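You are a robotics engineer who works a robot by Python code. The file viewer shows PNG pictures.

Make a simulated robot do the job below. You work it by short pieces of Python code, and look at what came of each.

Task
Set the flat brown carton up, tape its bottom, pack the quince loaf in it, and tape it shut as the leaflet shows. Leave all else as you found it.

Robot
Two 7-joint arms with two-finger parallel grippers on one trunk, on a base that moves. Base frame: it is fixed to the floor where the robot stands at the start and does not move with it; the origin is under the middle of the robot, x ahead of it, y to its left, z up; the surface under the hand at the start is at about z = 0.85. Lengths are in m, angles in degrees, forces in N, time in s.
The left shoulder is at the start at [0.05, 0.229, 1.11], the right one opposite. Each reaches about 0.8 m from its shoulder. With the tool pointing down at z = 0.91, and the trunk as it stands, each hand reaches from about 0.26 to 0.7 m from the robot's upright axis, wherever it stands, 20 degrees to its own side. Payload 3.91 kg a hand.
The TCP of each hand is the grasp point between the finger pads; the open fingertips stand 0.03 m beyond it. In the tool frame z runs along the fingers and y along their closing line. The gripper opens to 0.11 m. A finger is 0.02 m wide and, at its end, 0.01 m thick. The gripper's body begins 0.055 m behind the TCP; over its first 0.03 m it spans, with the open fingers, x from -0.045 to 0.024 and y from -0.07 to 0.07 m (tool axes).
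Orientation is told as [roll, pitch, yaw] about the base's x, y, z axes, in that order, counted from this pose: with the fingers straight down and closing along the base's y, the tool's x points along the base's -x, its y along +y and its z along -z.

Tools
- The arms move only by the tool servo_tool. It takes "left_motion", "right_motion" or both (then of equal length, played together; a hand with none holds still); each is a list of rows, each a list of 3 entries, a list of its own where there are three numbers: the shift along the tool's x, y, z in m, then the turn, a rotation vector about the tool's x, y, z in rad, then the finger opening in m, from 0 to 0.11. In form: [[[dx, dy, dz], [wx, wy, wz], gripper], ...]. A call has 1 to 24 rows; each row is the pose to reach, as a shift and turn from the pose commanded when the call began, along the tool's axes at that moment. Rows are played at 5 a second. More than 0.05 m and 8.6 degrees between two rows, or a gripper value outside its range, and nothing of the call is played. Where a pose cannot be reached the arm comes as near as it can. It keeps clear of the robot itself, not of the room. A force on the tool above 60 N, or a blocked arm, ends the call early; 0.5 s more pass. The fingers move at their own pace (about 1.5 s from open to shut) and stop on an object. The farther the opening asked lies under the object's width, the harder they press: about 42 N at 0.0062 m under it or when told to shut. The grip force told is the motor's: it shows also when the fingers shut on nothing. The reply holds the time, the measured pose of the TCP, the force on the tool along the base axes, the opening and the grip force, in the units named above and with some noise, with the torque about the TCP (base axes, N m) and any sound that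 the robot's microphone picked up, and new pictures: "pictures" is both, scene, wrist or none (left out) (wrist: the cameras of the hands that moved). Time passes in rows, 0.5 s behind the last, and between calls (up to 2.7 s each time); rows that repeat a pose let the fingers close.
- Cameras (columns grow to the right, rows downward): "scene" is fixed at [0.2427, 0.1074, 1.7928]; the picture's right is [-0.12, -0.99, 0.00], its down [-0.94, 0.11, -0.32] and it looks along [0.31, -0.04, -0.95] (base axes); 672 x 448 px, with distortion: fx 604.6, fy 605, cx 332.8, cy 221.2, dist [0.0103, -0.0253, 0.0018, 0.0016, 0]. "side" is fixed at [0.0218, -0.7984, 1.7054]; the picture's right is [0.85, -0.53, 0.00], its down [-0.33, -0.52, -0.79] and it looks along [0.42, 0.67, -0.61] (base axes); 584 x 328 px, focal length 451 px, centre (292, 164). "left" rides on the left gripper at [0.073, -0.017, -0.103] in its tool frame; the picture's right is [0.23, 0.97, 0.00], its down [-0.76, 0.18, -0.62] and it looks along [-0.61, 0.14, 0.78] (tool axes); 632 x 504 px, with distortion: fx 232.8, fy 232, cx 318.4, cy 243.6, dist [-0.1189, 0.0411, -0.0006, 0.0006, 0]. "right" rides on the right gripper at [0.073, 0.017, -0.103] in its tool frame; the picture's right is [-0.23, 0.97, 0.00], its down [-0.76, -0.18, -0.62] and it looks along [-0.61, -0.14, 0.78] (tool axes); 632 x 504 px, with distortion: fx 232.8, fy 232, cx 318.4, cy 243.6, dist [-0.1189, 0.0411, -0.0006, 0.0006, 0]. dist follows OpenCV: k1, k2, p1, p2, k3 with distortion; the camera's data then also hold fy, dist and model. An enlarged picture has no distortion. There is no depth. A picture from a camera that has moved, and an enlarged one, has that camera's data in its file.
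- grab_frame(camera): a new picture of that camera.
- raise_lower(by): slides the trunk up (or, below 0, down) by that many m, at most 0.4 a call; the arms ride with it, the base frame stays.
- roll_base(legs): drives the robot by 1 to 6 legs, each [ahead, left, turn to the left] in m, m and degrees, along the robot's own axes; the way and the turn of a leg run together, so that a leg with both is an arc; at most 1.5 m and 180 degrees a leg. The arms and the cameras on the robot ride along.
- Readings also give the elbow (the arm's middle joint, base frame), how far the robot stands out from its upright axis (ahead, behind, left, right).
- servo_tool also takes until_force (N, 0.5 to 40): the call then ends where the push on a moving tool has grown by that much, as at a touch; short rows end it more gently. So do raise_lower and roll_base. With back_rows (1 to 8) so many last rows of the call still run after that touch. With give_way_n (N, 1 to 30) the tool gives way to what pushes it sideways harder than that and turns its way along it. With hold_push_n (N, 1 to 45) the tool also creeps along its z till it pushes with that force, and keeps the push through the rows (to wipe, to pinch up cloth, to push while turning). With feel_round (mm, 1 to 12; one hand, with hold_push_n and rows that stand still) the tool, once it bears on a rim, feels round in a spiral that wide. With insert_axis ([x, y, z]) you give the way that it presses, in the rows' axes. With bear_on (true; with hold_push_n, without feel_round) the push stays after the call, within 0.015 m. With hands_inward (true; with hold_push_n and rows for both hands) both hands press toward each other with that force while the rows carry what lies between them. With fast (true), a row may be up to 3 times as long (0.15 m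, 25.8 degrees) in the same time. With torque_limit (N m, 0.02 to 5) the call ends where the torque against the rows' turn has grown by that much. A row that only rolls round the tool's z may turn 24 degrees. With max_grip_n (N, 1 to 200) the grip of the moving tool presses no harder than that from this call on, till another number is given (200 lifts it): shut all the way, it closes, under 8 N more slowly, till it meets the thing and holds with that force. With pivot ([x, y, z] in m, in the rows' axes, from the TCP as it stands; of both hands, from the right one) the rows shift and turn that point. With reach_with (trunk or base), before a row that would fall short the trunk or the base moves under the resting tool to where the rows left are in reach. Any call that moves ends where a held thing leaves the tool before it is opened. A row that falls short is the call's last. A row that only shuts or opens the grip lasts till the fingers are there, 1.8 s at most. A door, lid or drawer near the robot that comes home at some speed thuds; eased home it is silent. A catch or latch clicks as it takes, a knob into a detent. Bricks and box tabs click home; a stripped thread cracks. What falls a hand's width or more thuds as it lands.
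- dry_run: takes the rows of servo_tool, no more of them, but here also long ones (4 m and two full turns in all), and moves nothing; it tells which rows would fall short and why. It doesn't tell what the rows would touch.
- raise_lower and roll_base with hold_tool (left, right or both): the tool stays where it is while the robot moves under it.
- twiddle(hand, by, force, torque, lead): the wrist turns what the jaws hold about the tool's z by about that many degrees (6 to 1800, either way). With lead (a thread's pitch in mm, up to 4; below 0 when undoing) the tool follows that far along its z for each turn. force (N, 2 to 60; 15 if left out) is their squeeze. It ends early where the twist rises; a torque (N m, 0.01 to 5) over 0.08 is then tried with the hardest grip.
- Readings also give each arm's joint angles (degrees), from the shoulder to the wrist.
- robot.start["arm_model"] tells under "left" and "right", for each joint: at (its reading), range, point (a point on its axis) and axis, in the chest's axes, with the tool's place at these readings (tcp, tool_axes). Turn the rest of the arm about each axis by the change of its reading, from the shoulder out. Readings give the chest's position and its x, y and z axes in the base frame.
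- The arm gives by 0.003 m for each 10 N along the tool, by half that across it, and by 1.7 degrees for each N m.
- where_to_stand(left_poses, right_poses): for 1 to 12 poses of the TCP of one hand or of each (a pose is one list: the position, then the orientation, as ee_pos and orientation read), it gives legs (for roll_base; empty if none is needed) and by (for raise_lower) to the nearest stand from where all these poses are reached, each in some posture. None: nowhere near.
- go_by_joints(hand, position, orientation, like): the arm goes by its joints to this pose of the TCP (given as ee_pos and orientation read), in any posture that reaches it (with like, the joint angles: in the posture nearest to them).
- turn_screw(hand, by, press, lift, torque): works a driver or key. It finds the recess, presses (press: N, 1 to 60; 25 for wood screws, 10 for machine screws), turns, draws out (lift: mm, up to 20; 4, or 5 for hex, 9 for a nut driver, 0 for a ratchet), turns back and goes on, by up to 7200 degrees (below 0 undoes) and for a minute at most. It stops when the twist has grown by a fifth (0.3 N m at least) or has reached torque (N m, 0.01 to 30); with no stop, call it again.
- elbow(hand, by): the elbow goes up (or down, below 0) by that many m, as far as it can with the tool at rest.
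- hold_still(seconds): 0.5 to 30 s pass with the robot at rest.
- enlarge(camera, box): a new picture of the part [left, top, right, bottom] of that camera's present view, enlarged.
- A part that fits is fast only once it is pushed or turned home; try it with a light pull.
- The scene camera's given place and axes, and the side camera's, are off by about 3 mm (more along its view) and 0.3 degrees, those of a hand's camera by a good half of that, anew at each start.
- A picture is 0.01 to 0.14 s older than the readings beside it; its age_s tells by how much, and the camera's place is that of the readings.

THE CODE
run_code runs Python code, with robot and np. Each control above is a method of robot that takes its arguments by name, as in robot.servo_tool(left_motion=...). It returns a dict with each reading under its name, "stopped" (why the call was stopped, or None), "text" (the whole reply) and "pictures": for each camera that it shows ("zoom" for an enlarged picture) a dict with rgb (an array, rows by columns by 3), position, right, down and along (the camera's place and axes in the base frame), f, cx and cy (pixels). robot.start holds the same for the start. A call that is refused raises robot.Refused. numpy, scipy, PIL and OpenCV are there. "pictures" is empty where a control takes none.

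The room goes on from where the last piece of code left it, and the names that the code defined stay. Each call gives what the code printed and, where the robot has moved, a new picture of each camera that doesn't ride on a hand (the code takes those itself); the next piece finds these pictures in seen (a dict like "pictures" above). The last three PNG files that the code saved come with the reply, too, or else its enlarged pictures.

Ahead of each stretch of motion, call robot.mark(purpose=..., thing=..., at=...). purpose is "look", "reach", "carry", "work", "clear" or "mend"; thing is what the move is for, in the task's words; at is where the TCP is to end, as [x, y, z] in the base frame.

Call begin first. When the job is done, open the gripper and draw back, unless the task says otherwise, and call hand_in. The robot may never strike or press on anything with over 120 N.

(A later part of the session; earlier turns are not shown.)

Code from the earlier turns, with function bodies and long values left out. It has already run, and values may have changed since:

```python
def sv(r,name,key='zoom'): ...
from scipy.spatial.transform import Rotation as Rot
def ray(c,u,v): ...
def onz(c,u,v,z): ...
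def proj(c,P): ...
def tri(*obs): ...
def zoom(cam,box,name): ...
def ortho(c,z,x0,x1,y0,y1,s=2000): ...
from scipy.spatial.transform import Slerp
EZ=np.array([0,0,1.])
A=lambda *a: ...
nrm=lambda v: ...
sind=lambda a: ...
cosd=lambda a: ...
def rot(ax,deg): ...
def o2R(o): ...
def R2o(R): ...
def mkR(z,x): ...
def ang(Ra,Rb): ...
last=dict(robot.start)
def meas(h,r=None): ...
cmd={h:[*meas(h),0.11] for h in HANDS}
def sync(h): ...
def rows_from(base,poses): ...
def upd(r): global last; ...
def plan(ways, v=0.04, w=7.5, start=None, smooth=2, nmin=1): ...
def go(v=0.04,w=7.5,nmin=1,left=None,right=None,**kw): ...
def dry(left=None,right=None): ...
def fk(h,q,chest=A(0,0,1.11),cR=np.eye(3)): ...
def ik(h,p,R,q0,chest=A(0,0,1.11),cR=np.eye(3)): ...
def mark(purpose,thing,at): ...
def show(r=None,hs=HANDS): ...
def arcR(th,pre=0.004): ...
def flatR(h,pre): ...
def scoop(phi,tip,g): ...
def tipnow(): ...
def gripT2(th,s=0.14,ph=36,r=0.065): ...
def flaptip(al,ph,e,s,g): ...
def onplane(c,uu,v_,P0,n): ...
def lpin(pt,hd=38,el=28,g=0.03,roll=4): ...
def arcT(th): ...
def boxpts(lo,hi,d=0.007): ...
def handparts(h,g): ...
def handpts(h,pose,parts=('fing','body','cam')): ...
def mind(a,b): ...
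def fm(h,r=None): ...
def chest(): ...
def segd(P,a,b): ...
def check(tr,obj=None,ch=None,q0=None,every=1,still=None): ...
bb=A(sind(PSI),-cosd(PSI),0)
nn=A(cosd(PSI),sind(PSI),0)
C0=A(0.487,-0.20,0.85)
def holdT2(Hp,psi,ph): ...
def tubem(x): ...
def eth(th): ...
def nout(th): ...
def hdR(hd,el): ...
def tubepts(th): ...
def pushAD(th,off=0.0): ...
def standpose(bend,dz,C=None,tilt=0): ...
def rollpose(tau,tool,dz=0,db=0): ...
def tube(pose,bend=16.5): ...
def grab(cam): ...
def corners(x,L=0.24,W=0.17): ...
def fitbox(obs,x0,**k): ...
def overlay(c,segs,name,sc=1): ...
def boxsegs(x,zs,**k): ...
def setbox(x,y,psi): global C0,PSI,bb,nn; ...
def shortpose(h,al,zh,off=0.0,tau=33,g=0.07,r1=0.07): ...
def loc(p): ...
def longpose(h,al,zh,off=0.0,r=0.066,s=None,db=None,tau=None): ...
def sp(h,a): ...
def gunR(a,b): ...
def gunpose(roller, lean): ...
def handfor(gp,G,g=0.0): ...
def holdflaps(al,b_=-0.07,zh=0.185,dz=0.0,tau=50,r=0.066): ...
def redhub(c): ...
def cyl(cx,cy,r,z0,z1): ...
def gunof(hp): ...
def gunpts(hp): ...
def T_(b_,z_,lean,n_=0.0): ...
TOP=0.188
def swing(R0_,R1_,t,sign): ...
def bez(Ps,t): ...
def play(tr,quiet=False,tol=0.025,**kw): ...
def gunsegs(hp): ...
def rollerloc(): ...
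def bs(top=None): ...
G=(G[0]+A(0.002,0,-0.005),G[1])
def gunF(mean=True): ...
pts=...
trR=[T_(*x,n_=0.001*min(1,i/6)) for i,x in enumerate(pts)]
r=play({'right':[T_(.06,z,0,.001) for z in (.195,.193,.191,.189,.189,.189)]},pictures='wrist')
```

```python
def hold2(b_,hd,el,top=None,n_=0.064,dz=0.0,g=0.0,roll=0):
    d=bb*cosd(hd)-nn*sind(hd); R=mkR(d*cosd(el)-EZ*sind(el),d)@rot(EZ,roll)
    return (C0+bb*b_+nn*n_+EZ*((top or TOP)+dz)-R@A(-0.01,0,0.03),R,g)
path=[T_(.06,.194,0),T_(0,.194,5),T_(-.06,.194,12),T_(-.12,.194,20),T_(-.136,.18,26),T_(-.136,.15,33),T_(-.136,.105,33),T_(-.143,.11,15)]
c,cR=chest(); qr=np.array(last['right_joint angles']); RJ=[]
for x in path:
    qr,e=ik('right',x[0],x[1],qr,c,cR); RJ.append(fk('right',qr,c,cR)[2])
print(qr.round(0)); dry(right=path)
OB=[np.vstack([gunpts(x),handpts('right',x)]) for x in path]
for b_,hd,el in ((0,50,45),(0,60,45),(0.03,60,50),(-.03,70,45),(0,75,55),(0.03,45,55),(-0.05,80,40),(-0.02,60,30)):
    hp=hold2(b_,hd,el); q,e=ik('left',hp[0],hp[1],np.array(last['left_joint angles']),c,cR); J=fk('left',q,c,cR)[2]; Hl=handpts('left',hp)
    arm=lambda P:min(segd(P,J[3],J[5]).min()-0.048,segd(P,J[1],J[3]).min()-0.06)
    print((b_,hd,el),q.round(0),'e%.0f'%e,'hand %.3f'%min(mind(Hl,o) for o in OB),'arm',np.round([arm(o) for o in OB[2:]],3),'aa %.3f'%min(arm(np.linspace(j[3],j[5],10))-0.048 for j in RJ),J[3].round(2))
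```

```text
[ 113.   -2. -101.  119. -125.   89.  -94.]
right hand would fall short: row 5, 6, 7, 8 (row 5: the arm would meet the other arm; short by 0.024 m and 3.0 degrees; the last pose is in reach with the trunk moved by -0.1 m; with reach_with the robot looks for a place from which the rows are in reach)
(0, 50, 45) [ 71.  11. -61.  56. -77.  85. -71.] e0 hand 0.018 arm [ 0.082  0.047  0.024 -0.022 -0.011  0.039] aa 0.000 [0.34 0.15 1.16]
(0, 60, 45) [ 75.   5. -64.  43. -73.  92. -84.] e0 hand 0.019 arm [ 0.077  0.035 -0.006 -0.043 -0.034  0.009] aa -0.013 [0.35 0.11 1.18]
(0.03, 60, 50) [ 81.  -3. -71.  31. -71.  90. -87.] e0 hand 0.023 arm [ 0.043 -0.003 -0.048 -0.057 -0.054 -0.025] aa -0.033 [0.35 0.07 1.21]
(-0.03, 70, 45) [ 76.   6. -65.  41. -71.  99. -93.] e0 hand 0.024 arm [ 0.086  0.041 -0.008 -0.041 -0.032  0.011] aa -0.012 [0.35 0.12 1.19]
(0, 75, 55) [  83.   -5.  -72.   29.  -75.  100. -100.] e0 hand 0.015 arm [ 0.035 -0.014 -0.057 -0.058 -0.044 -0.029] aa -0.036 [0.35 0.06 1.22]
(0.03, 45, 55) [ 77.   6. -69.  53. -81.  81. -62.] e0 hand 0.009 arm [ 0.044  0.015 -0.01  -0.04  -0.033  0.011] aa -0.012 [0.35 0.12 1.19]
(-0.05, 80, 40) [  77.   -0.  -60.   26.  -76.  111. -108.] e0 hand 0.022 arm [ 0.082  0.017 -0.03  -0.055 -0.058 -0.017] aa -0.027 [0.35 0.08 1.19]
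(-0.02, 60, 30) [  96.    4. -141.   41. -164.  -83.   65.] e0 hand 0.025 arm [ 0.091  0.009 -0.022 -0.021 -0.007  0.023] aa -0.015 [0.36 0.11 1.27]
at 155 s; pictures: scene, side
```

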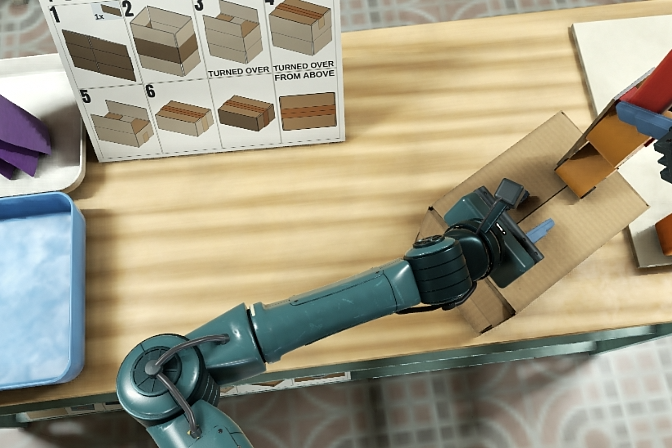

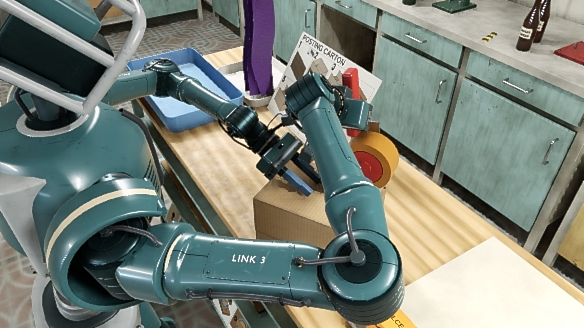

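```python
for b_,hd,el,g in ((-.09,45,35,0),(-.09,50,45,0),(-.1,60,35,0),(-.06,42,35,0),(-.1,45,25,0)):
  for q0 in (np.array(last['left_joint angles']),A(100,20,-110,80,-70,50,-50)):
    hp=hold2(b_,hd,el,n_=0.068); q,e=ik('left',hp[0],hp[1],q0,c,cR); J=fk('left',q,c,cR)[2]; Hl=handpts('left',hp)
    arm=lambda P:min(segd(P,J[3],J[5]).min()-0.048,segd(P,J[1],J[3]).min()-0.06)
    print((b_,hd,el),q.round(0),'e%.0f'%e,'hand %.3f'%min(mind(Hl,o) for o in OB),'arm',np.round([arm(o) for o in OB[2:]],3),'aa %.3f'%min(arm(np.linspace(j[3],j[5],10))-0.048 for j in RJ),J[3].round(2))
```

```text
(-0.09, 45, 35) [ 61.  31. -57.  78. -67.  79. -69.] e0 hand 0.025 arm [0.149 0.111 0.09  0.039 0.032 0.102] aa 0.040 [0.29 0.25 1.13]
(-0.09, 45, 35) [ 81.  36. -90.  78. -42.  64. -80.] e0 hand 0.025 arm [0.149 0.113 0.084 0.037 0.036 0.109] aa 0.044 [0.31 0.27 1.21]
(-0.09, 50, 45) [ 73.  31. -71.  77. -65.  79. -70.] e0 hand 0.022 arm [0.124 0.093 0.077 0.035 0.03  0.093] aa 0.037 [0.31 0.25 1.18]
(-0.09, 50, 45) [ 87.  32. -95.  77. -47.  68. -77.] e0 hand 0.022 arm [0.124 0.093 0.07  0.033 0.032 0.093] aa 0.038 [0.32 0.25 1.24]
(-0.1, 60, 35) [ 77.  29. -82.  65. -45.  84. -89.] e0 hand 0.026 arm [0.16  0.118 0.067 0.032 0.027 0.1  ] aa 0.034 [0.32 0.23 1.19]
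(-0.1, 60, 35) [ 81.  29. -90.  65. -40.  81. -92.] e0 hand 0.026 arm [0.16  0.114 0.064 0.031 0.027 0.1  ] aa 0.034 [0.33 0.24 1.21]
(-0.06, 42, 35) [ 76.  32. -82.  76. -50.  64. -73.] e0 hand 0.021 arm [0.131 0.099 0.077 0.035 0.031 0.095] aa 0.038 [0.31 0.25 1.19]
(-0.06, 42, 35) [ 81.  32. -90.  76. -43.  61. -76.] e0 hand 0.021 arm [0.131 0.099 0.074 0.034 0.031 0.097] aa 0.039 [0.32 0.25 1.21]
(-0.1, 45, 25) [ 105.   27. -139.   76. -164.  -62.   61.] e0 hand 0.029 arm [0.179 0.101 0.062 0.027 0.032 0.111] aa 0.033 [0.32 0.24 1.31]
(-0.1, 45, 25) [ 74.  38. -85.  76. -35.  66. -88.] e0 hand 0.029 arm [0.179 0.139 0.09  0.04  0.038 0.125] aa 0.047 [0.29 0.28 1.18]
at 155 s; pictures: none, as the robot has not moved
```

```python
H2=lambda dz:hold2(-0.08,45,36,n_=0.066,dz=dz)
p,R,g=cmd['left']
Lw=[(p+EZ*0.022,R,g),(p+EZ*0.04-bb*0.025+nn*0.02,Slerp([0,1],Rot.from_matrix([R,H2(0)[1]]))(0.3).as_matrix(),0.02),H2(0.015)]
tr=plan({'left':Lw},v=0.012,w=6); tr['left']+=[H2(d) for d in (0.006,0,-0.005,-0.010,-0.012,-0.012,-0.012)]
dry(left=Lw+[H2(0)])
mark('work','carton held for taping',H2(0)[0])
r=play(tr,pictures='wrist'); print(rollerloc(),gunF()); sv(r,'a.png','left')
Zc2=zoom('scene',[400,90,672,340],'b.png'); Zl2=zoom('left',[150,0,450,200],'c.png')
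```

```text
every row is in reach
left p [ 0.5016 -0.0786  1.0636] o [-3.6 56.2 71.5] F [ 0.2  0.8 20.9] T [-0.37  0.12 -0.03] w 0.0 g 32.7 q [ 71.  34. -76.  78. -53.  68. -76.] err [-0.2 -2.4 11.9]
t 158.5 stopped None chest [-0.0022, -0.125, 1.2517] {'left_mean force': [-0.14, 0.31, 20.97], 'right_mean force': [0.15, -0.1, 8.43]}
(array([0.0591, 0.0024, 0.194 ]), np.float64(0.3), array([-0.0037, -0.9999, -0.0108])) [ 0.1609  0.0813 12.83  ]
at 159 s; pictures: scene, side, a.png, b.png, c.png
```

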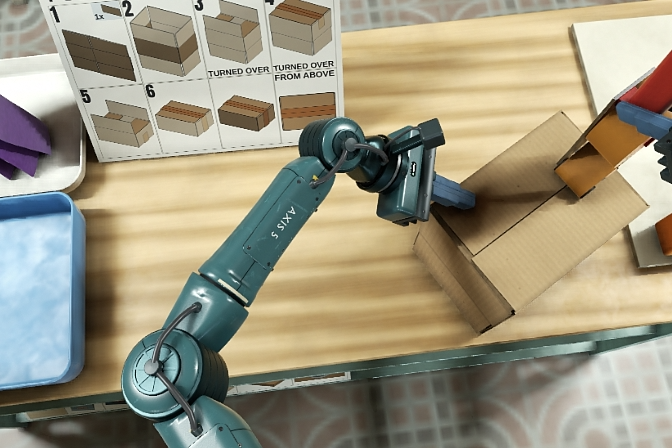

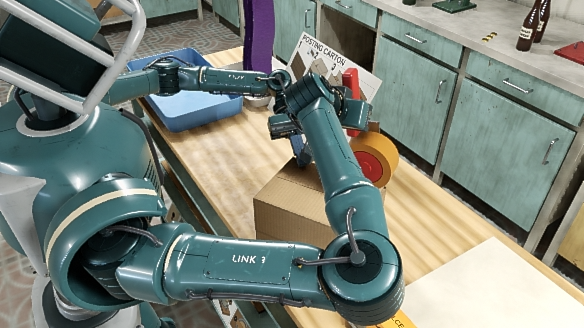

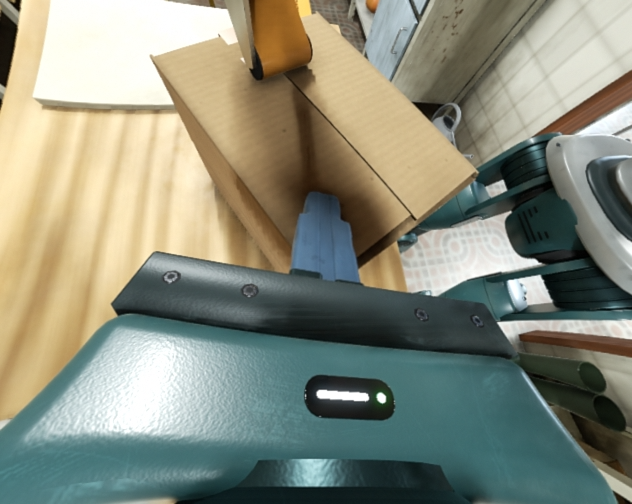

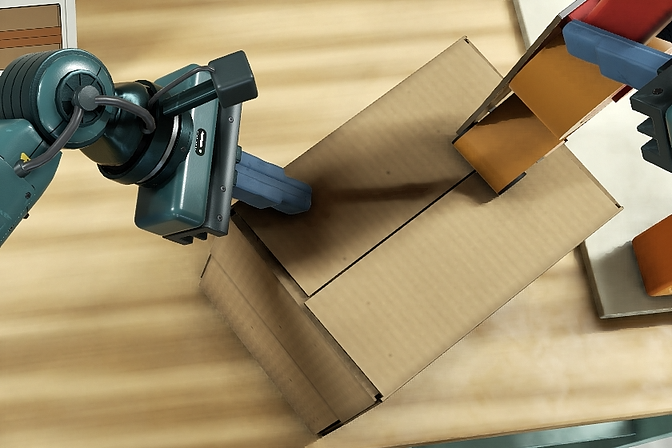

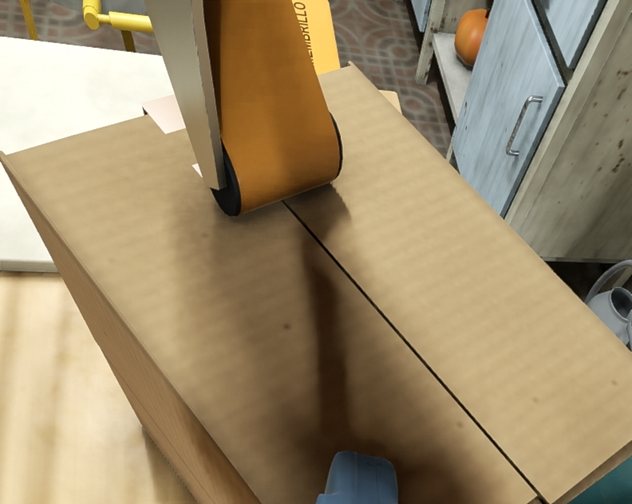

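```python
Zl2=zoom('left',[205,10,305,90],'a.png'); Zc2=zoom('scene',[565,150,625,200],'b.png')
```

```text
at 159 s; pictures: a.png, b.png
```

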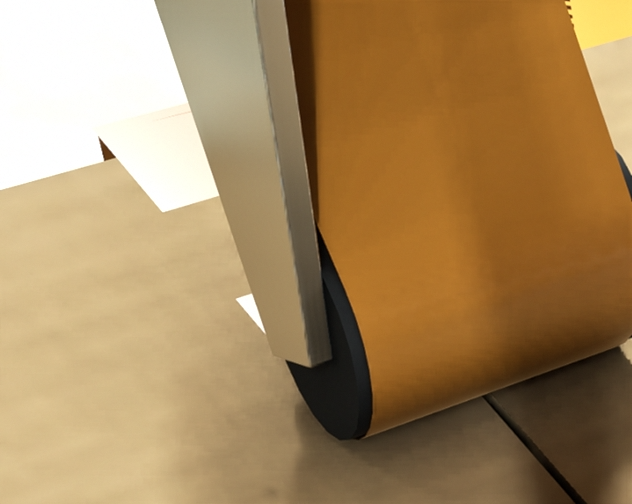

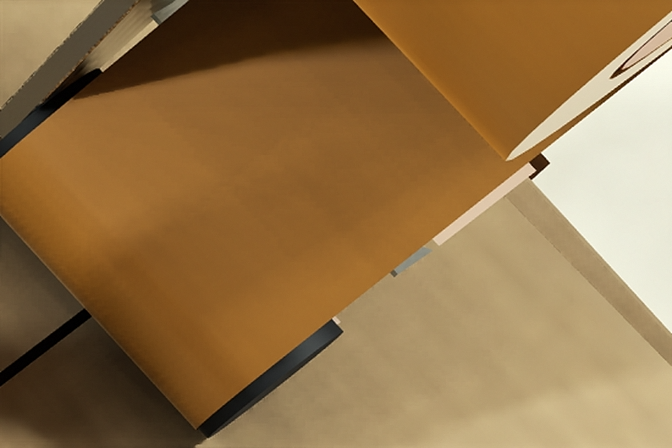

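```python
for n_ in (0.023,0.026):
    print(n_,[loc(onplane(Zl2,*uv,C0+nn*n_,nn)) for uv in ((104,160),(99,138),(164,211),(236,298),(366,436))])
print('on top',[loc(onz(Zl2,*uv,.85+.187)) for uv in ((164,211),(236,298),(366,436),(620,350))])
print('scene',[loc(onplane(Zc2,*uv,C0-nn*0.022,nn)) for uv in ((550,163),(537,171),(437,244),(338,322))],[loc(onz(Zc2,*uv,.85+.187)) for uv in ((437,244),(338,322))])
```

```text
0.023 [array([0.1308, 0.023 , 0.1816]), array([0.1307, 0.023 , 0.1846]), array([0.1108, 0.023 , 0.1854]), array([0.0899, 0.023 , 0.1852]), array([0.0532, 0.023 , 0.1881])]
0.026 [array([0.1232, 0.026 , 0.1863]), array([0.1231, 0.026 , 0.1892]), array([0.1038, 0.026 , 0.19  ]), array([0.0836, 0.026 , 0.1898]), array([0.048 , 0.026 , 0.1926])]
on top [array([0.1084, 0.024 , 0.187 ]), array([0.0874, 0.0242, 0.187 ]), array([0.0545, 0.0223, 0.187 ]), array([ 0.0526, -0.0252,  0.187 ])]
scene [array([ 0.1278, -0.022 ,  0.1838]), array([ 0.122 , -0.022 ,  0.1888]), array([ 0.0961, -0.022 ,  0.1972]), array([ 0.0794, -0.022 ,  0.1908])] [array([ 0.1026, -0.0215,  0.187 ]), array([ 0.0817, -0.0218,  0.187 ])]
at 159 s; pictures: none, as the robot has not moved
```

```python
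G=(G[0]+A(0.0055,0.0015,0),G[1])
print(loc(gunof(cmd['right'])[0]))
def TF(b_,z_,lean,Fb=0,Fz=0,n_=0.0):
    # command that puts the roller's centre at (b_,z_) while the work pushes it with (Fb,Fz)
    a=A(sind(lean),-cosd(lean)); b=A(cosd(lean),sind(lean)); F=A(Fb,Fz)
    d=0.00056*a*(F@a)+0.00165*b*(F@b)
    return T_(b_-d[0],z_-d[1]+0.0019,lean,n_)
ZR=0.1995
pts=[(.0575,4,11),(.056,10,10),(.0545,16,9),(.053,22,8.5),(.051,28,8),(.048,33,7.5),(.042,35,7.5),(.033,35,7.5),(.022,35,7.5),(.011,35,7.5),(0,35,7.5),(0,35,7.5),(0,35,7.5)]
trR=[TF(b_,ZR,l,0,f) for b_,l,f in pts]
full=trR+[TF(-.06,ZR,35,0,7),TF(-.12,ZR,35,0,7),TF(-.136,.18,35,3,0),TF(-.136,.11,35,3,0),TF(-.143,.115,15)]
dry(right=full)
c,cR=chest(); J=fk('left',np.array(last['left_joint angles']),c,cR)[2]; Hl=handpts('left',meas('left')+(0,))
arm=lambda P:min(segd(P,J[3],J[5]).min()-0.048,segd(P,J[1],J[3]).min()-0.06)
print([(round(mind(Hl,o),3),round(arm(o),3)) for o in [np.vstack([gunpts(x),handpts('right',x)]) for x in full[-7:]]])
mark('work','tape on the carton bottom',full[-2][0])
r=play({'right':trR},pictures='wrist'); print(rollerloc(),gunF())
Zl2=zoom('left',[150,0,450,200],'a.png'); Zc2=zoom('scene',[480,90,672,260],'b.png'); Za=zoom('side',[240,150,420,300],'c.png')
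```

```text
[0.0585 0.001  0.1945]
every row is in reach
[(np.float64(0.045), np.float64(0.132)), (np.float64(0.045), np.float64(0.132)), (np.float64(0.021), np.float64(0.109)), (np.float64(0.021), np.float64(0.056)), (np.float64(0.021), np.float64(0.035)), (np.float64(0.031), np.float64(0.025)), (np.float64(0.021), np.float64(0.1))]
right p [ 0.4173 -0.0988  1.2115] o [-57.7 -32.6  69.6] F [-0.3 -0.1  3.9] T [-0.69 -0.25 -0.09] w 0.0219 g 41.4 q [ 116.    6.  -99.  122. -128.  100. -116.] err [0.4 0.  3.1]
t 161.4 stopped None chest [-0.0019, -0.1252, 1.2516] {'left_mean force': [0.07, 0.07, 21.12], 'right_mean force': [0.09, -0.09, 4.32], 'heard': 'rip, rip'}
(array([0.0013, 0.0004, 0.201 ]), np.float64(36.7), array([-0.0023, -1.    , -0.0017])) [0.1227 0.034  8.72  ]
at 161 s; pictures: scene, side, a.png, b.png, c.png
```

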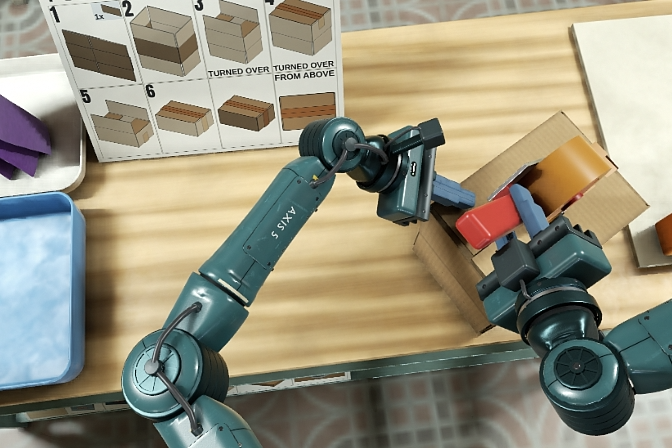

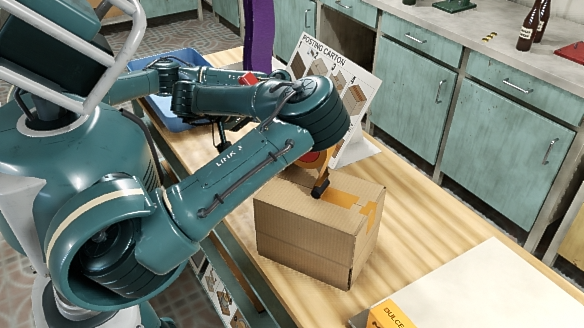

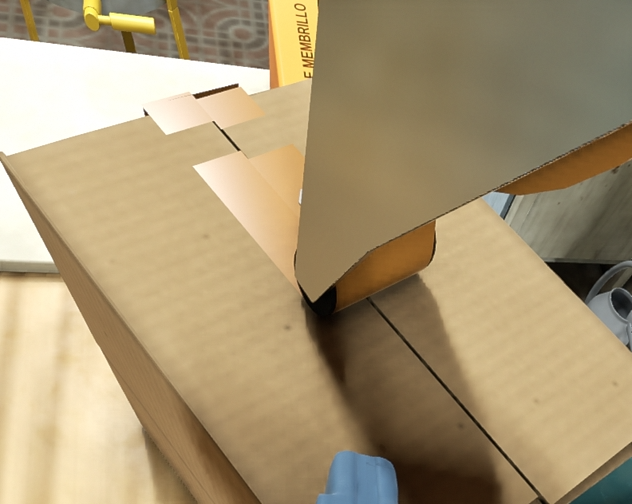

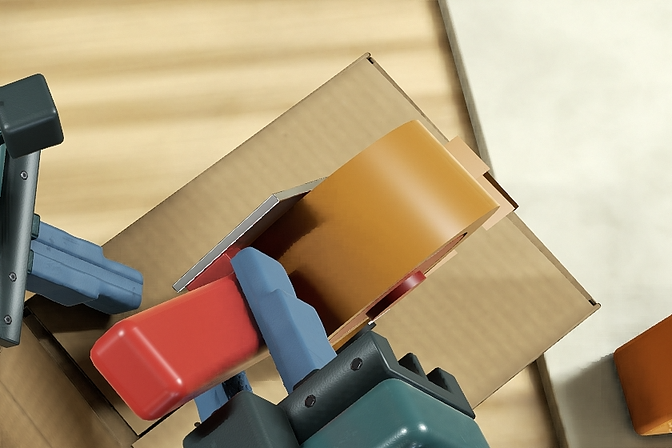

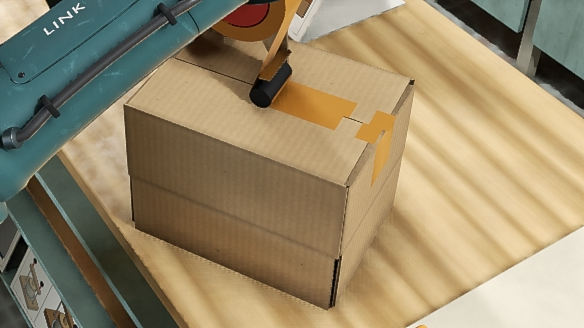

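```python
ZR=0.2005
pts=[(b_,ZR,35,0,7.5) for b_ in (-.012,-.028,-.044,-.06,-.076,-.09,-.102,-.111)]+[(-.118,ZR,35,0,7),(-.123,.199,35,-1.5,5.5),(-.128,.1955,35,-3,4),(-.132,.190,35,-4,2.5),(-.135,.182,35,-4,0.5),(-.135,.174,35,-4,0),(-.135,.166,35,-4,0),(-.135,.158,35,-4,0),(-.135,.158,35,-4,0),(-.135,.158,35,-4,0)]
r=play({'right':[TF(*x,n_=-0.0005) for x in pts]},pictures='wrist'); print(rollerloc(),gunF())
Zl2=zoom('left',[200,60,520,300],'a.png'); Zc2=zoom('scene',[400,90,672,340],'b.png'); Za=zoom('side',[220,130,420,300],'c.png')
```

```text
right p [0.3539 0.0127 1.1727] o [-55.  -34.1  68.2] F [-1.3  2.4 -4.4] T [0.63 0.35 0.04] w 0.0219 g 41.9 q [ 120.  -19. -100.  108. -119.  100. -103.] err [-0.5  2.1 -3.2]
t 165.3 stopped None chest [-0.0003, -0.1245, 1.2502] {'left_mean force': [0.43, -0.24, 21.04], 'right_mean force': [-1.36, 2.74, -3.86], 'heard': 'rip, rip, rip'}
(array([-0.1347, -0.0005,  0.1569]), np.float64(34.0), array([-0.0007, -1.    ,  0.0031])) [-3.0545  0.1656  0.54  ]
at 165 s; pictures: scene, side, a.png, b.png, c.png
```

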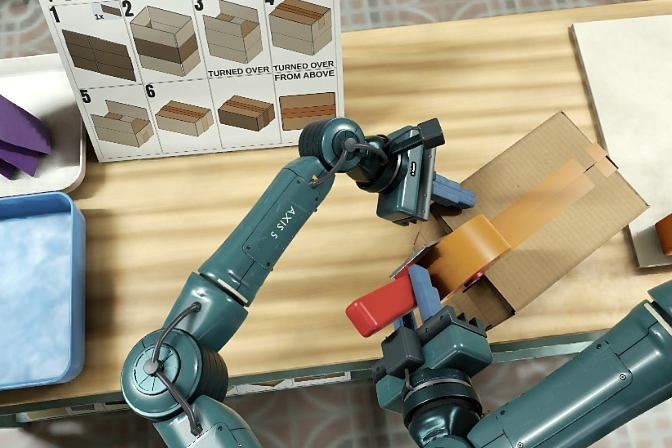

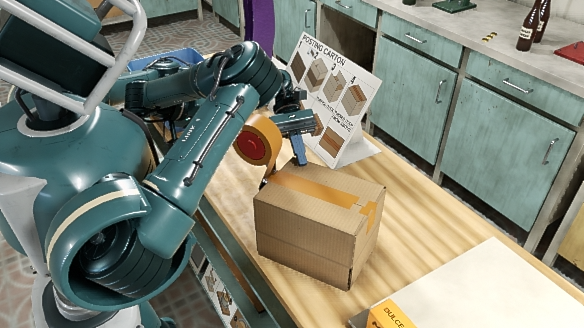

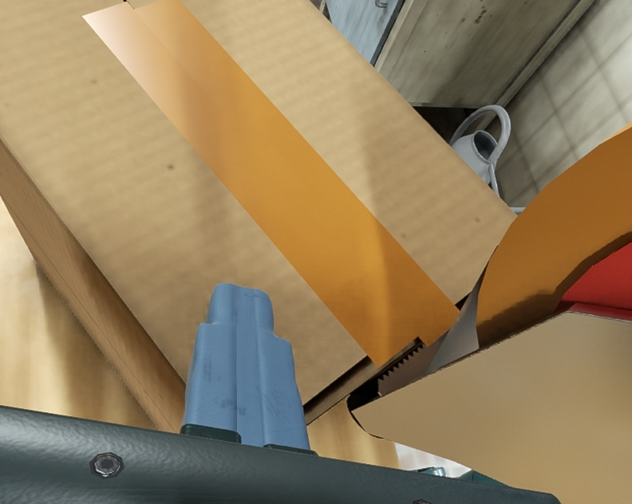

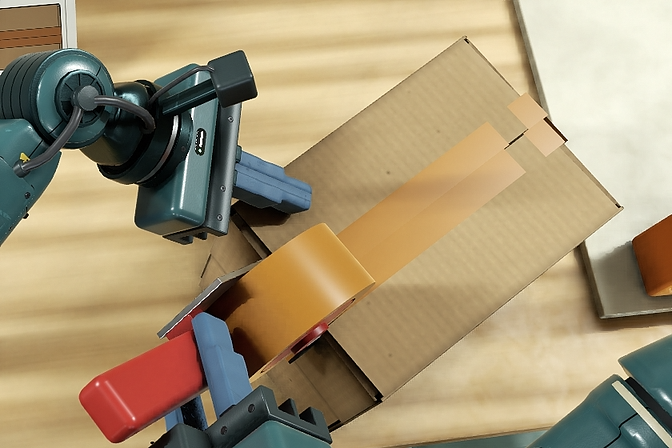

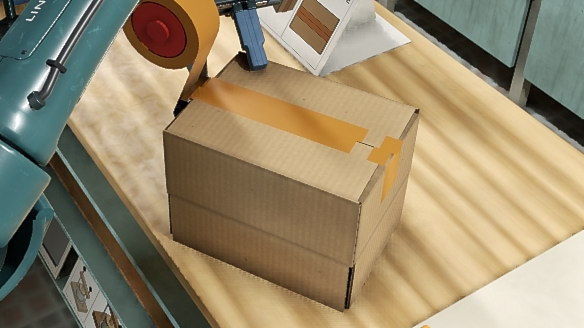

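```python
pts=[(-.135,z,35,-4.5,0) for z in (.15,.142,.134,.126,.119,.119,.119)]
r=play({'right':[TF(*x,n_=-0.0005) for x in pts]}); print(rollerloc(),gunF())
if 'snap' not in str(r.get('heard')):
    pts=[(-.135,.119,31.5,-4.5,0),(-.1362,.119,28.5,-4.5,0),(-.1375,.119,25.5,-4.5,0),(-.1375,.119,25.5,-4.5,0),(-.1375,.119,25.5,-4.5,0)]
    r=play({'right':[TF(*x,n_=-0.0005) for x in pts]}); print(rollerloc(),gunF())
Zl2=zoom('left',[300,130,520,300],'a.png'); Zr5=zoom('right',[80,0,400,200],'b.png'); Za=zoom('side',[220,130,420,300],'c.png')
```

```text
right p [0.3542 0.0119 1.1362] o [-55.  -34.2  68.1] F [-2.   2.7 -4.1] T [ 0.63  0.36 -0.03] w 0.0219 g 41.5 q [ 116.  -22. -106.  107. -121.   98.  -99.] err [-0.5  1.9 -0.9]
t 166.9 stopped None chest [-0.0004, -0.1245, 1.2502] {'left_mean force': [-0.01, -0.59, 21.11], 'right_mean force': [-1.37, 2.44, -3.92]}
(array([-0.134 , -0.0006,  0.1203]), np.float64(34.0), array([-0.0025, -1.    ,  0.0017])) [-2.7983  0.0091  0.48  ]
right p [ 0.3647 -0.0099  1.1535] o [-45.1 -39.9  62.3] F [-4.2  6.4  0.4] T [0.56 0.39 0.01] w 0.0219 g 41.9 q [ 115.  -11. -102.  114. -123.   95.  -97.] err [-3.2  3.4  0.6]
t 168.0 stopped None chest [-0.0021, -0.124, 1.2511] {'left_mean force': [0.16, -0.78, 20.49], 'right_mean force': [-5.29, 6.65, 1.74]}
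(array([-0.1395, -0.0019,  0.1217]), np.float64(24.3), array([ 0.001 , -1.    ,  0.0018])) [-8.3928 -1.3296  6.14  ]
at 168 s; pictures: scene, side, a.png, b.png, c.png
```

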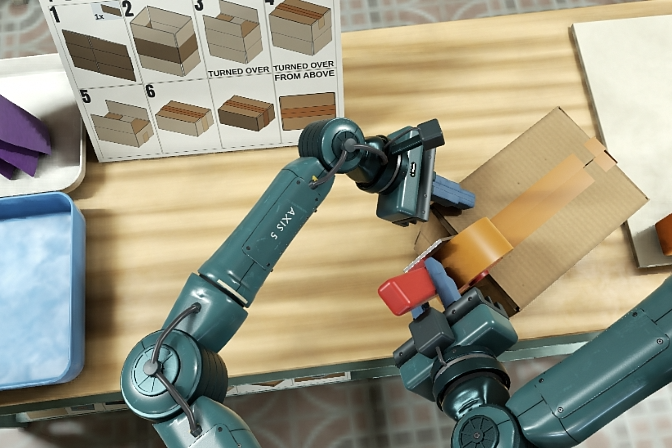

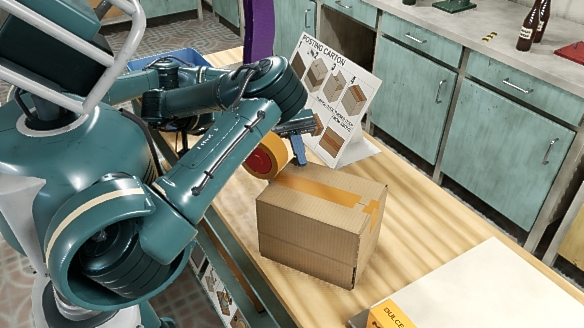

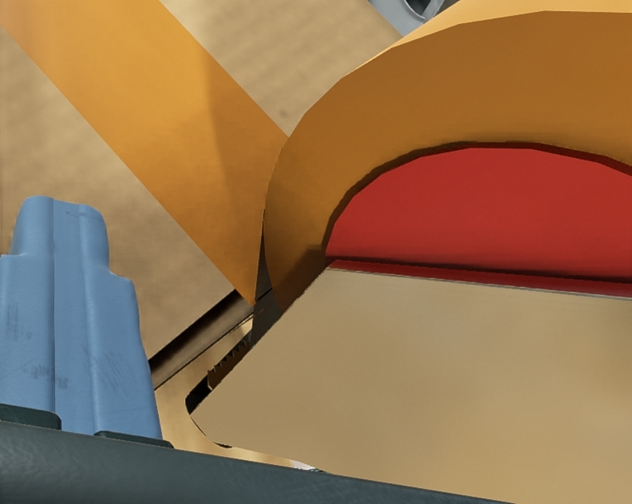

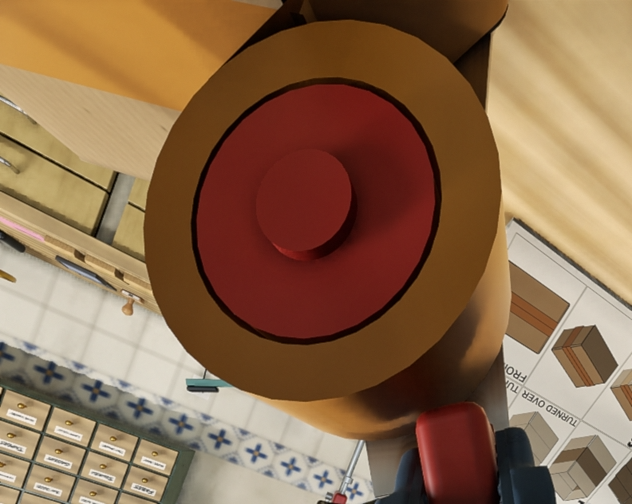

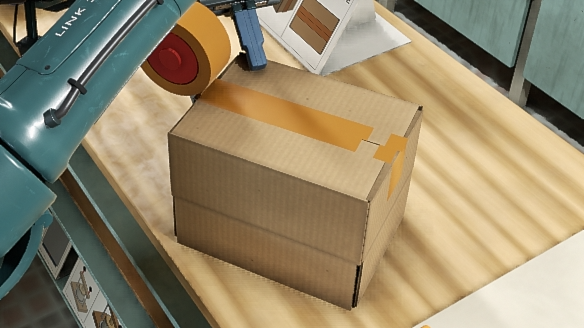

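```python
pts=[(-.142,.122,25.5),(-.149,.12,25),(-.156,.116,25),(-.162,.110,25),(-.167,.103,25),(-.170,.096,25),(-.172,.089,25),(-.172,.082,25),(-.172,.082,25),(-.172,.082,25)]
trR=[TF(*x,n_=-0.001) for x in pts]
print([(round(mind(Hl,o),3),round(arm(o),3)) for o in [np.vstack([gunpts(x),handpts('right',x)]) for x in trR[::2]]]); dry(right=trR)
```

```text
[(np.float64(0.024), np.float64(0.07)), (np.float64(0.031), np.float64(0.058)), (np.float64(0.03), np.float64(0.046)), (np.float64(0.024), np.float64(0.041)), (np.float64(0.023), np.float64(0.041))]
every row is in reach
at 168 s; pictures: scene, side
```

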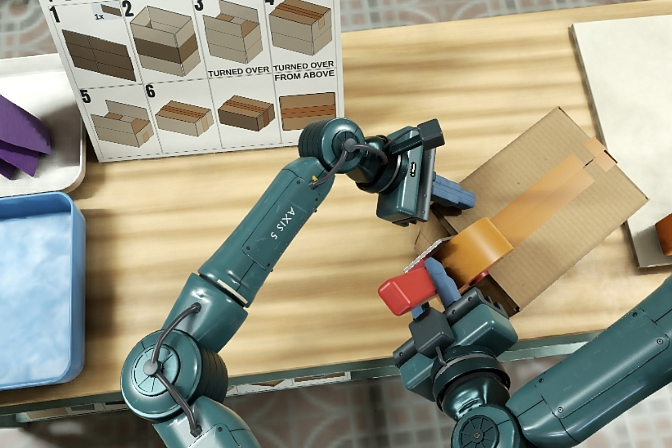

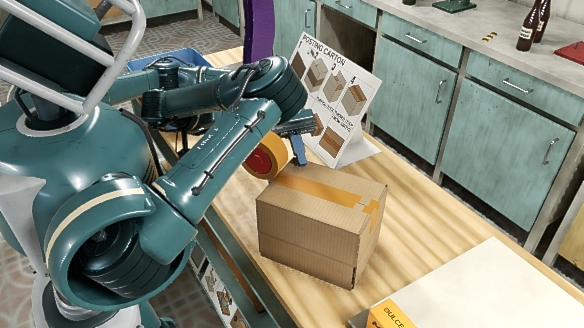

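```python
r=play({'right':trR[:4]+[trR[3]]*2}); print(rollerloc(),gunF())
Zl2=zoom('left',[300,130,520,300],'a.png'); Zr5=zoom('right',[80,0,400,200],'b.png'); Zc2=zoom('scene',[380,190,540,340],'c.png')
```

```text
right p [0.3517 0.0133 1.1405] o [-45.8 -39.6  62.5] F [-0.5  0.  -4.4] T [0.19 0.17 0.03] w 0.0219 g 42.2 q [ 114.  -17. -102.  110. -123.   96.  -95.] err [-1.3  1.2 -2.2]
t 169.3 stopped None chest [-0.0016, -0.125, 1.2516] {'left_mean force': [0.16, -0.44, 20.73], 'right_mean force': [0.41, 0.18, -4.46]}
(array([-0.1641, -0.002 ,  0.1095]), np.float64(24.9), array([-0.0034, -1.    ,  0.0011])) [ 0.0452  0.4455 -0.06  ]
at 169 s; pictures: scene, side, a.png, b.png, c.png
```

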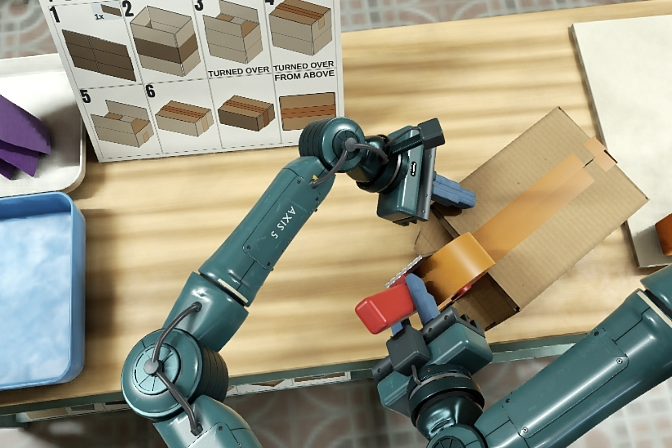

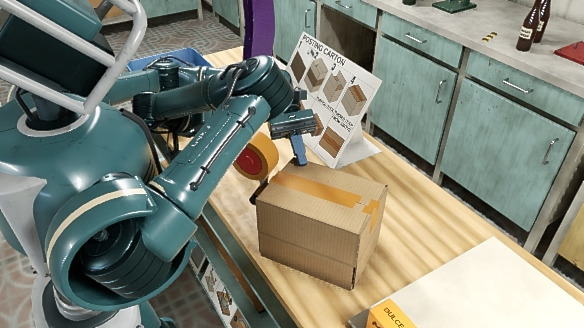

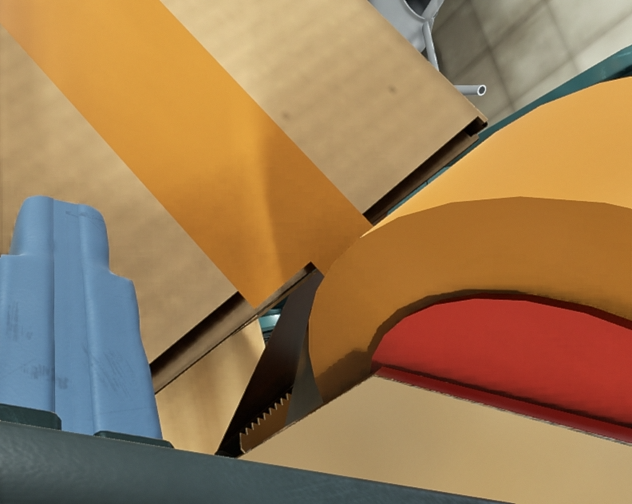

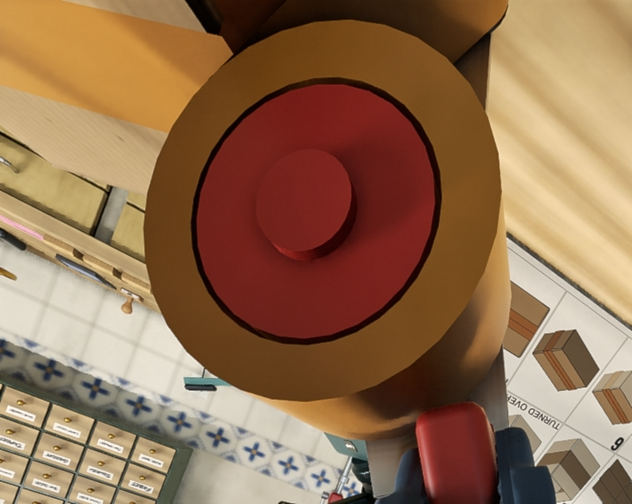

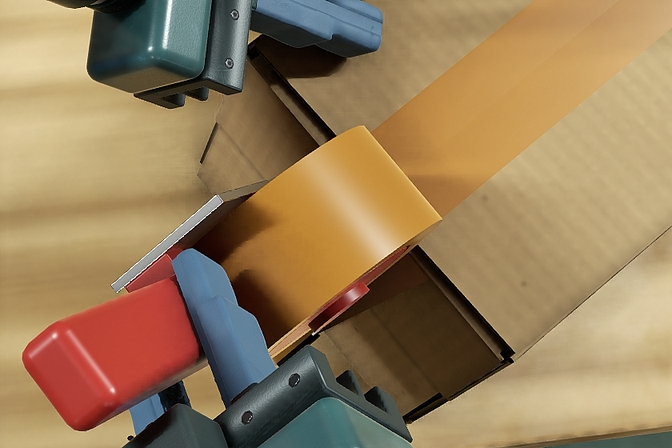

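```python
L1=grab('left'); overlay(L1,gunsegs(meas('right')),'a.png',2)
Za=zoom('side',[222,135,302,215],'b.png'); overlay(Za,gunsegs(meas('right')),'c.png')
pr,Rr=gunof(meas('right'))
print([Rr.T@(onplane(Zl2,*uv,pr-Rr[:,2]*0.030,Rr[:,2])-pr) for uv in ((245,455),(375,373),(630,445))],'blade',[Rr.T@(onplane(Zl2,*uv,pr-Rr[:,2]*0.025,Rr[:,2])-pr) for uv in ((240,434),(216,452),(265,348))])
```

```text
[array([-0.0188,  0.0159, -0.03  ]), array([-0.0859,  0.0594, -0.03  ]), array([-0.1291,  0.0517, -0.03  ])] blade [array([-0.0134,  0.0197, -0.025 ]), array([ 0.009,  0.005, -0.025]), array([-0.0469,  0.0588, -0.025 ])]
at 169 s; pictures: a.png, b.png, c.png
```

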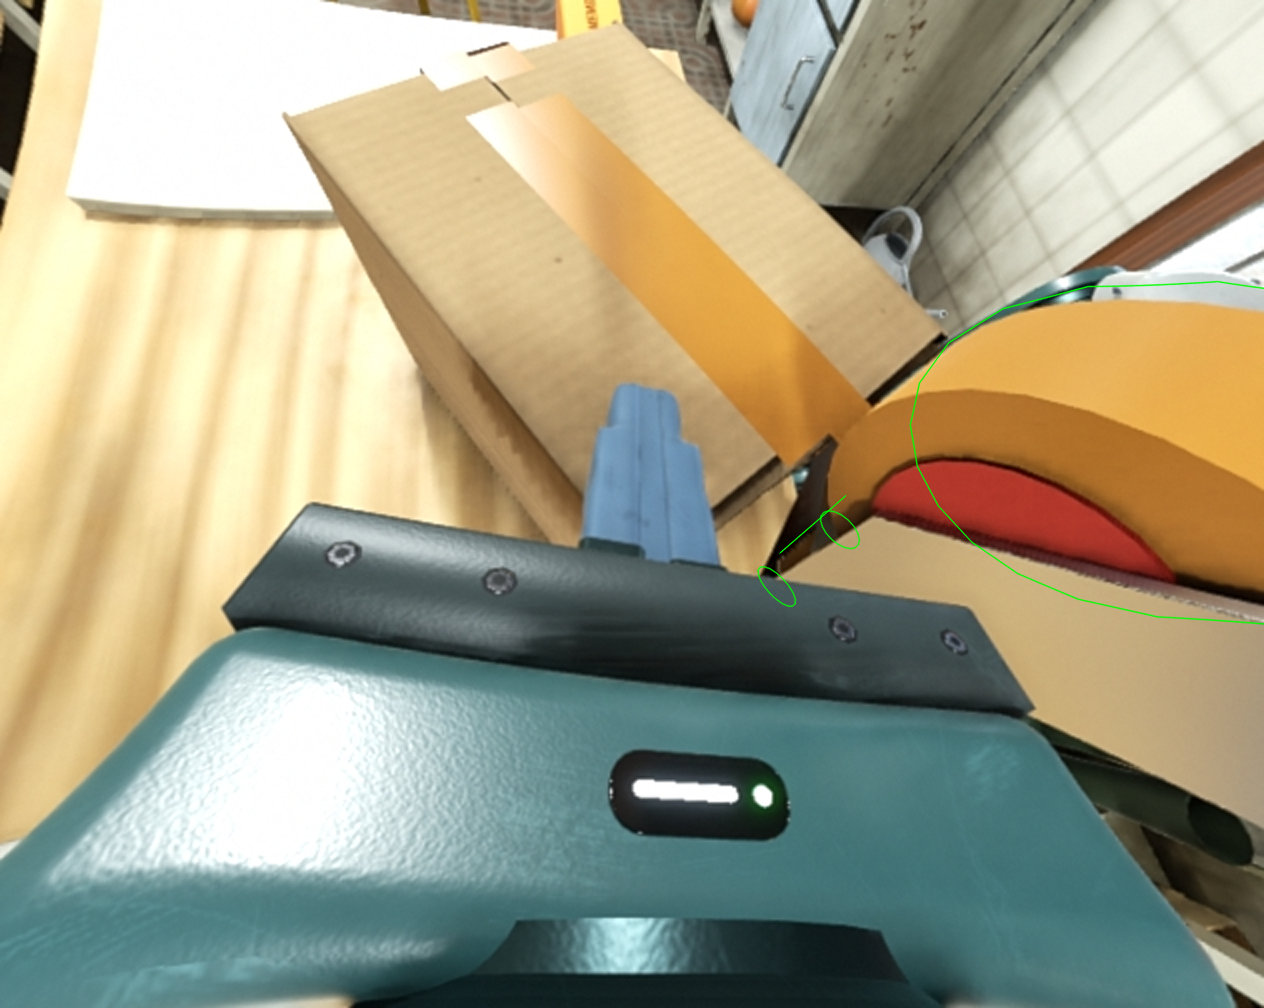

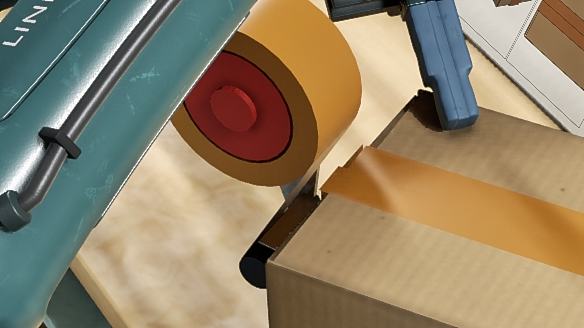

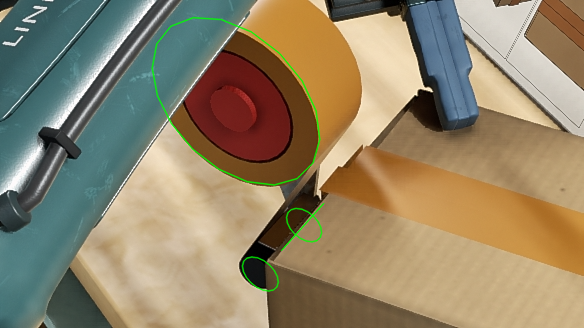

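```python
Zc2=zoom('scene',[400,90,672,340],'c.png')
print([loc(onz(L1,*uv,.85+.187)) for uv in ((143,57),(309,12),(472,167))])
setbox(*(C0+bb*0.002+nn*0.002)[:2],30.8)
pts=[(-.158,.107,28),(-.151,.105,32),(-.144,.104,35),(-.139,.103,36.5),(-.135,.103,36.5,-1.5,0),(-.135,.103,36.5,-3.5,0),(-.135,.103,36.5,-5.5,0),(-.135,.103,36.5,-6.5,0),(-.135,.103,36.5,-6.5,0),(-.135,.103,36.5,-6.5,0)]
trR=[TF(*x,n_=0.0) for x in pts]
print([(round(mind(Hl,o),3),round(arm(o),3)) for o in [np.vstack([gunpts(x),handpts('right',x)]) for x in trR[::2]]]); dry(right=trR)
```

```text
[array([0.1208, 0.096 , 0.187 ]), array([ 0.1191, -0.0774,  0.187 ]), array([-0.1168, -0.0853,  0.187 ])]
[(np.float64(0.033), np.float64(0.045)), (np.float64(0.029), np.float64(0.027)), (np.float64(0.029), np.float64(0.032)), (np.float64(0.031), np.float64(0.037)), (np.float64(0.031), np.float64(0.038))]
every row is in reach
at 169 s; pictures: scene, side, c.png
```

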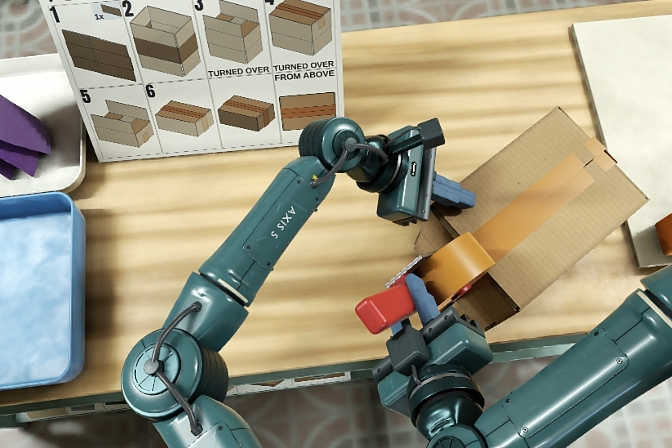

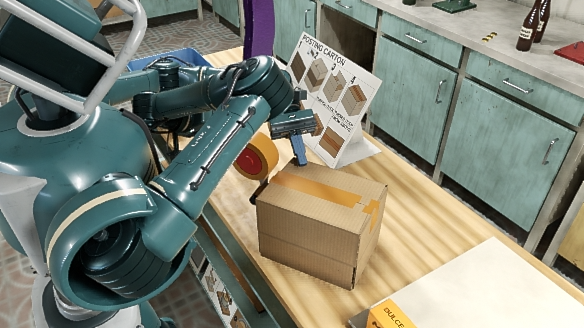

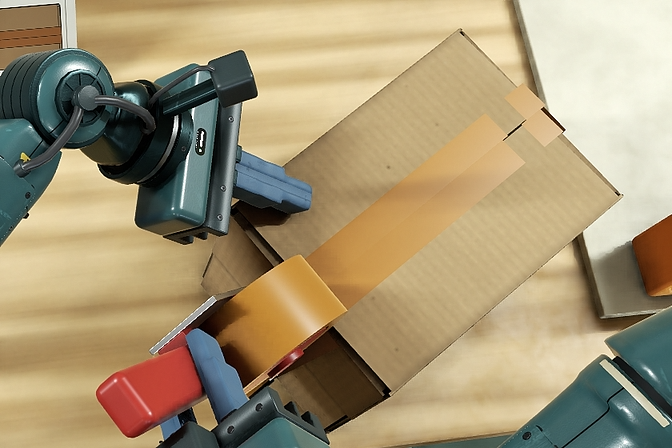

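```python
setbox(*C0[:2],30.0)
trR=[TF(*x,n_=0.0) for x in pts]
r=play({'right':trR}); print(rollerloc(),gunF())
Zl2=zoom('left',[300,130,520,300],'a.png'); Zr5=zoom('right',[80,0,400,200],'b.png'); Zc2=zoom('scene',[380,190,540,340],'c.png')
```

```text
right p [0.353  0.0138 1.1178] o [-56.3 -33.3  69.5] F [-2.8  5.5 -3.3] T [ 0.62  0.38 -0.03] w 0.0219 g 41.7 q [ 107.  -21. -106.  107. -129.  104. -102.] err [-2.2  3.8 -1.5]
t 171.4 stopped None chest [-0.0026, -0.1252, 1.2511] {'left_mean force': [-0.11, -0.06, 20.93], 'right_mean force': [-3.27, 5.8, -3.84]}
(array([-0.1343, -0.0002,  0.1046]), np.float64(35.4), array([ 0.0006, -1.    ,  0.002 ])) [-6.6579  0.0681  0.56  ]
at 171 s; pictures: scene, side, a.png, b.png, c.png
```

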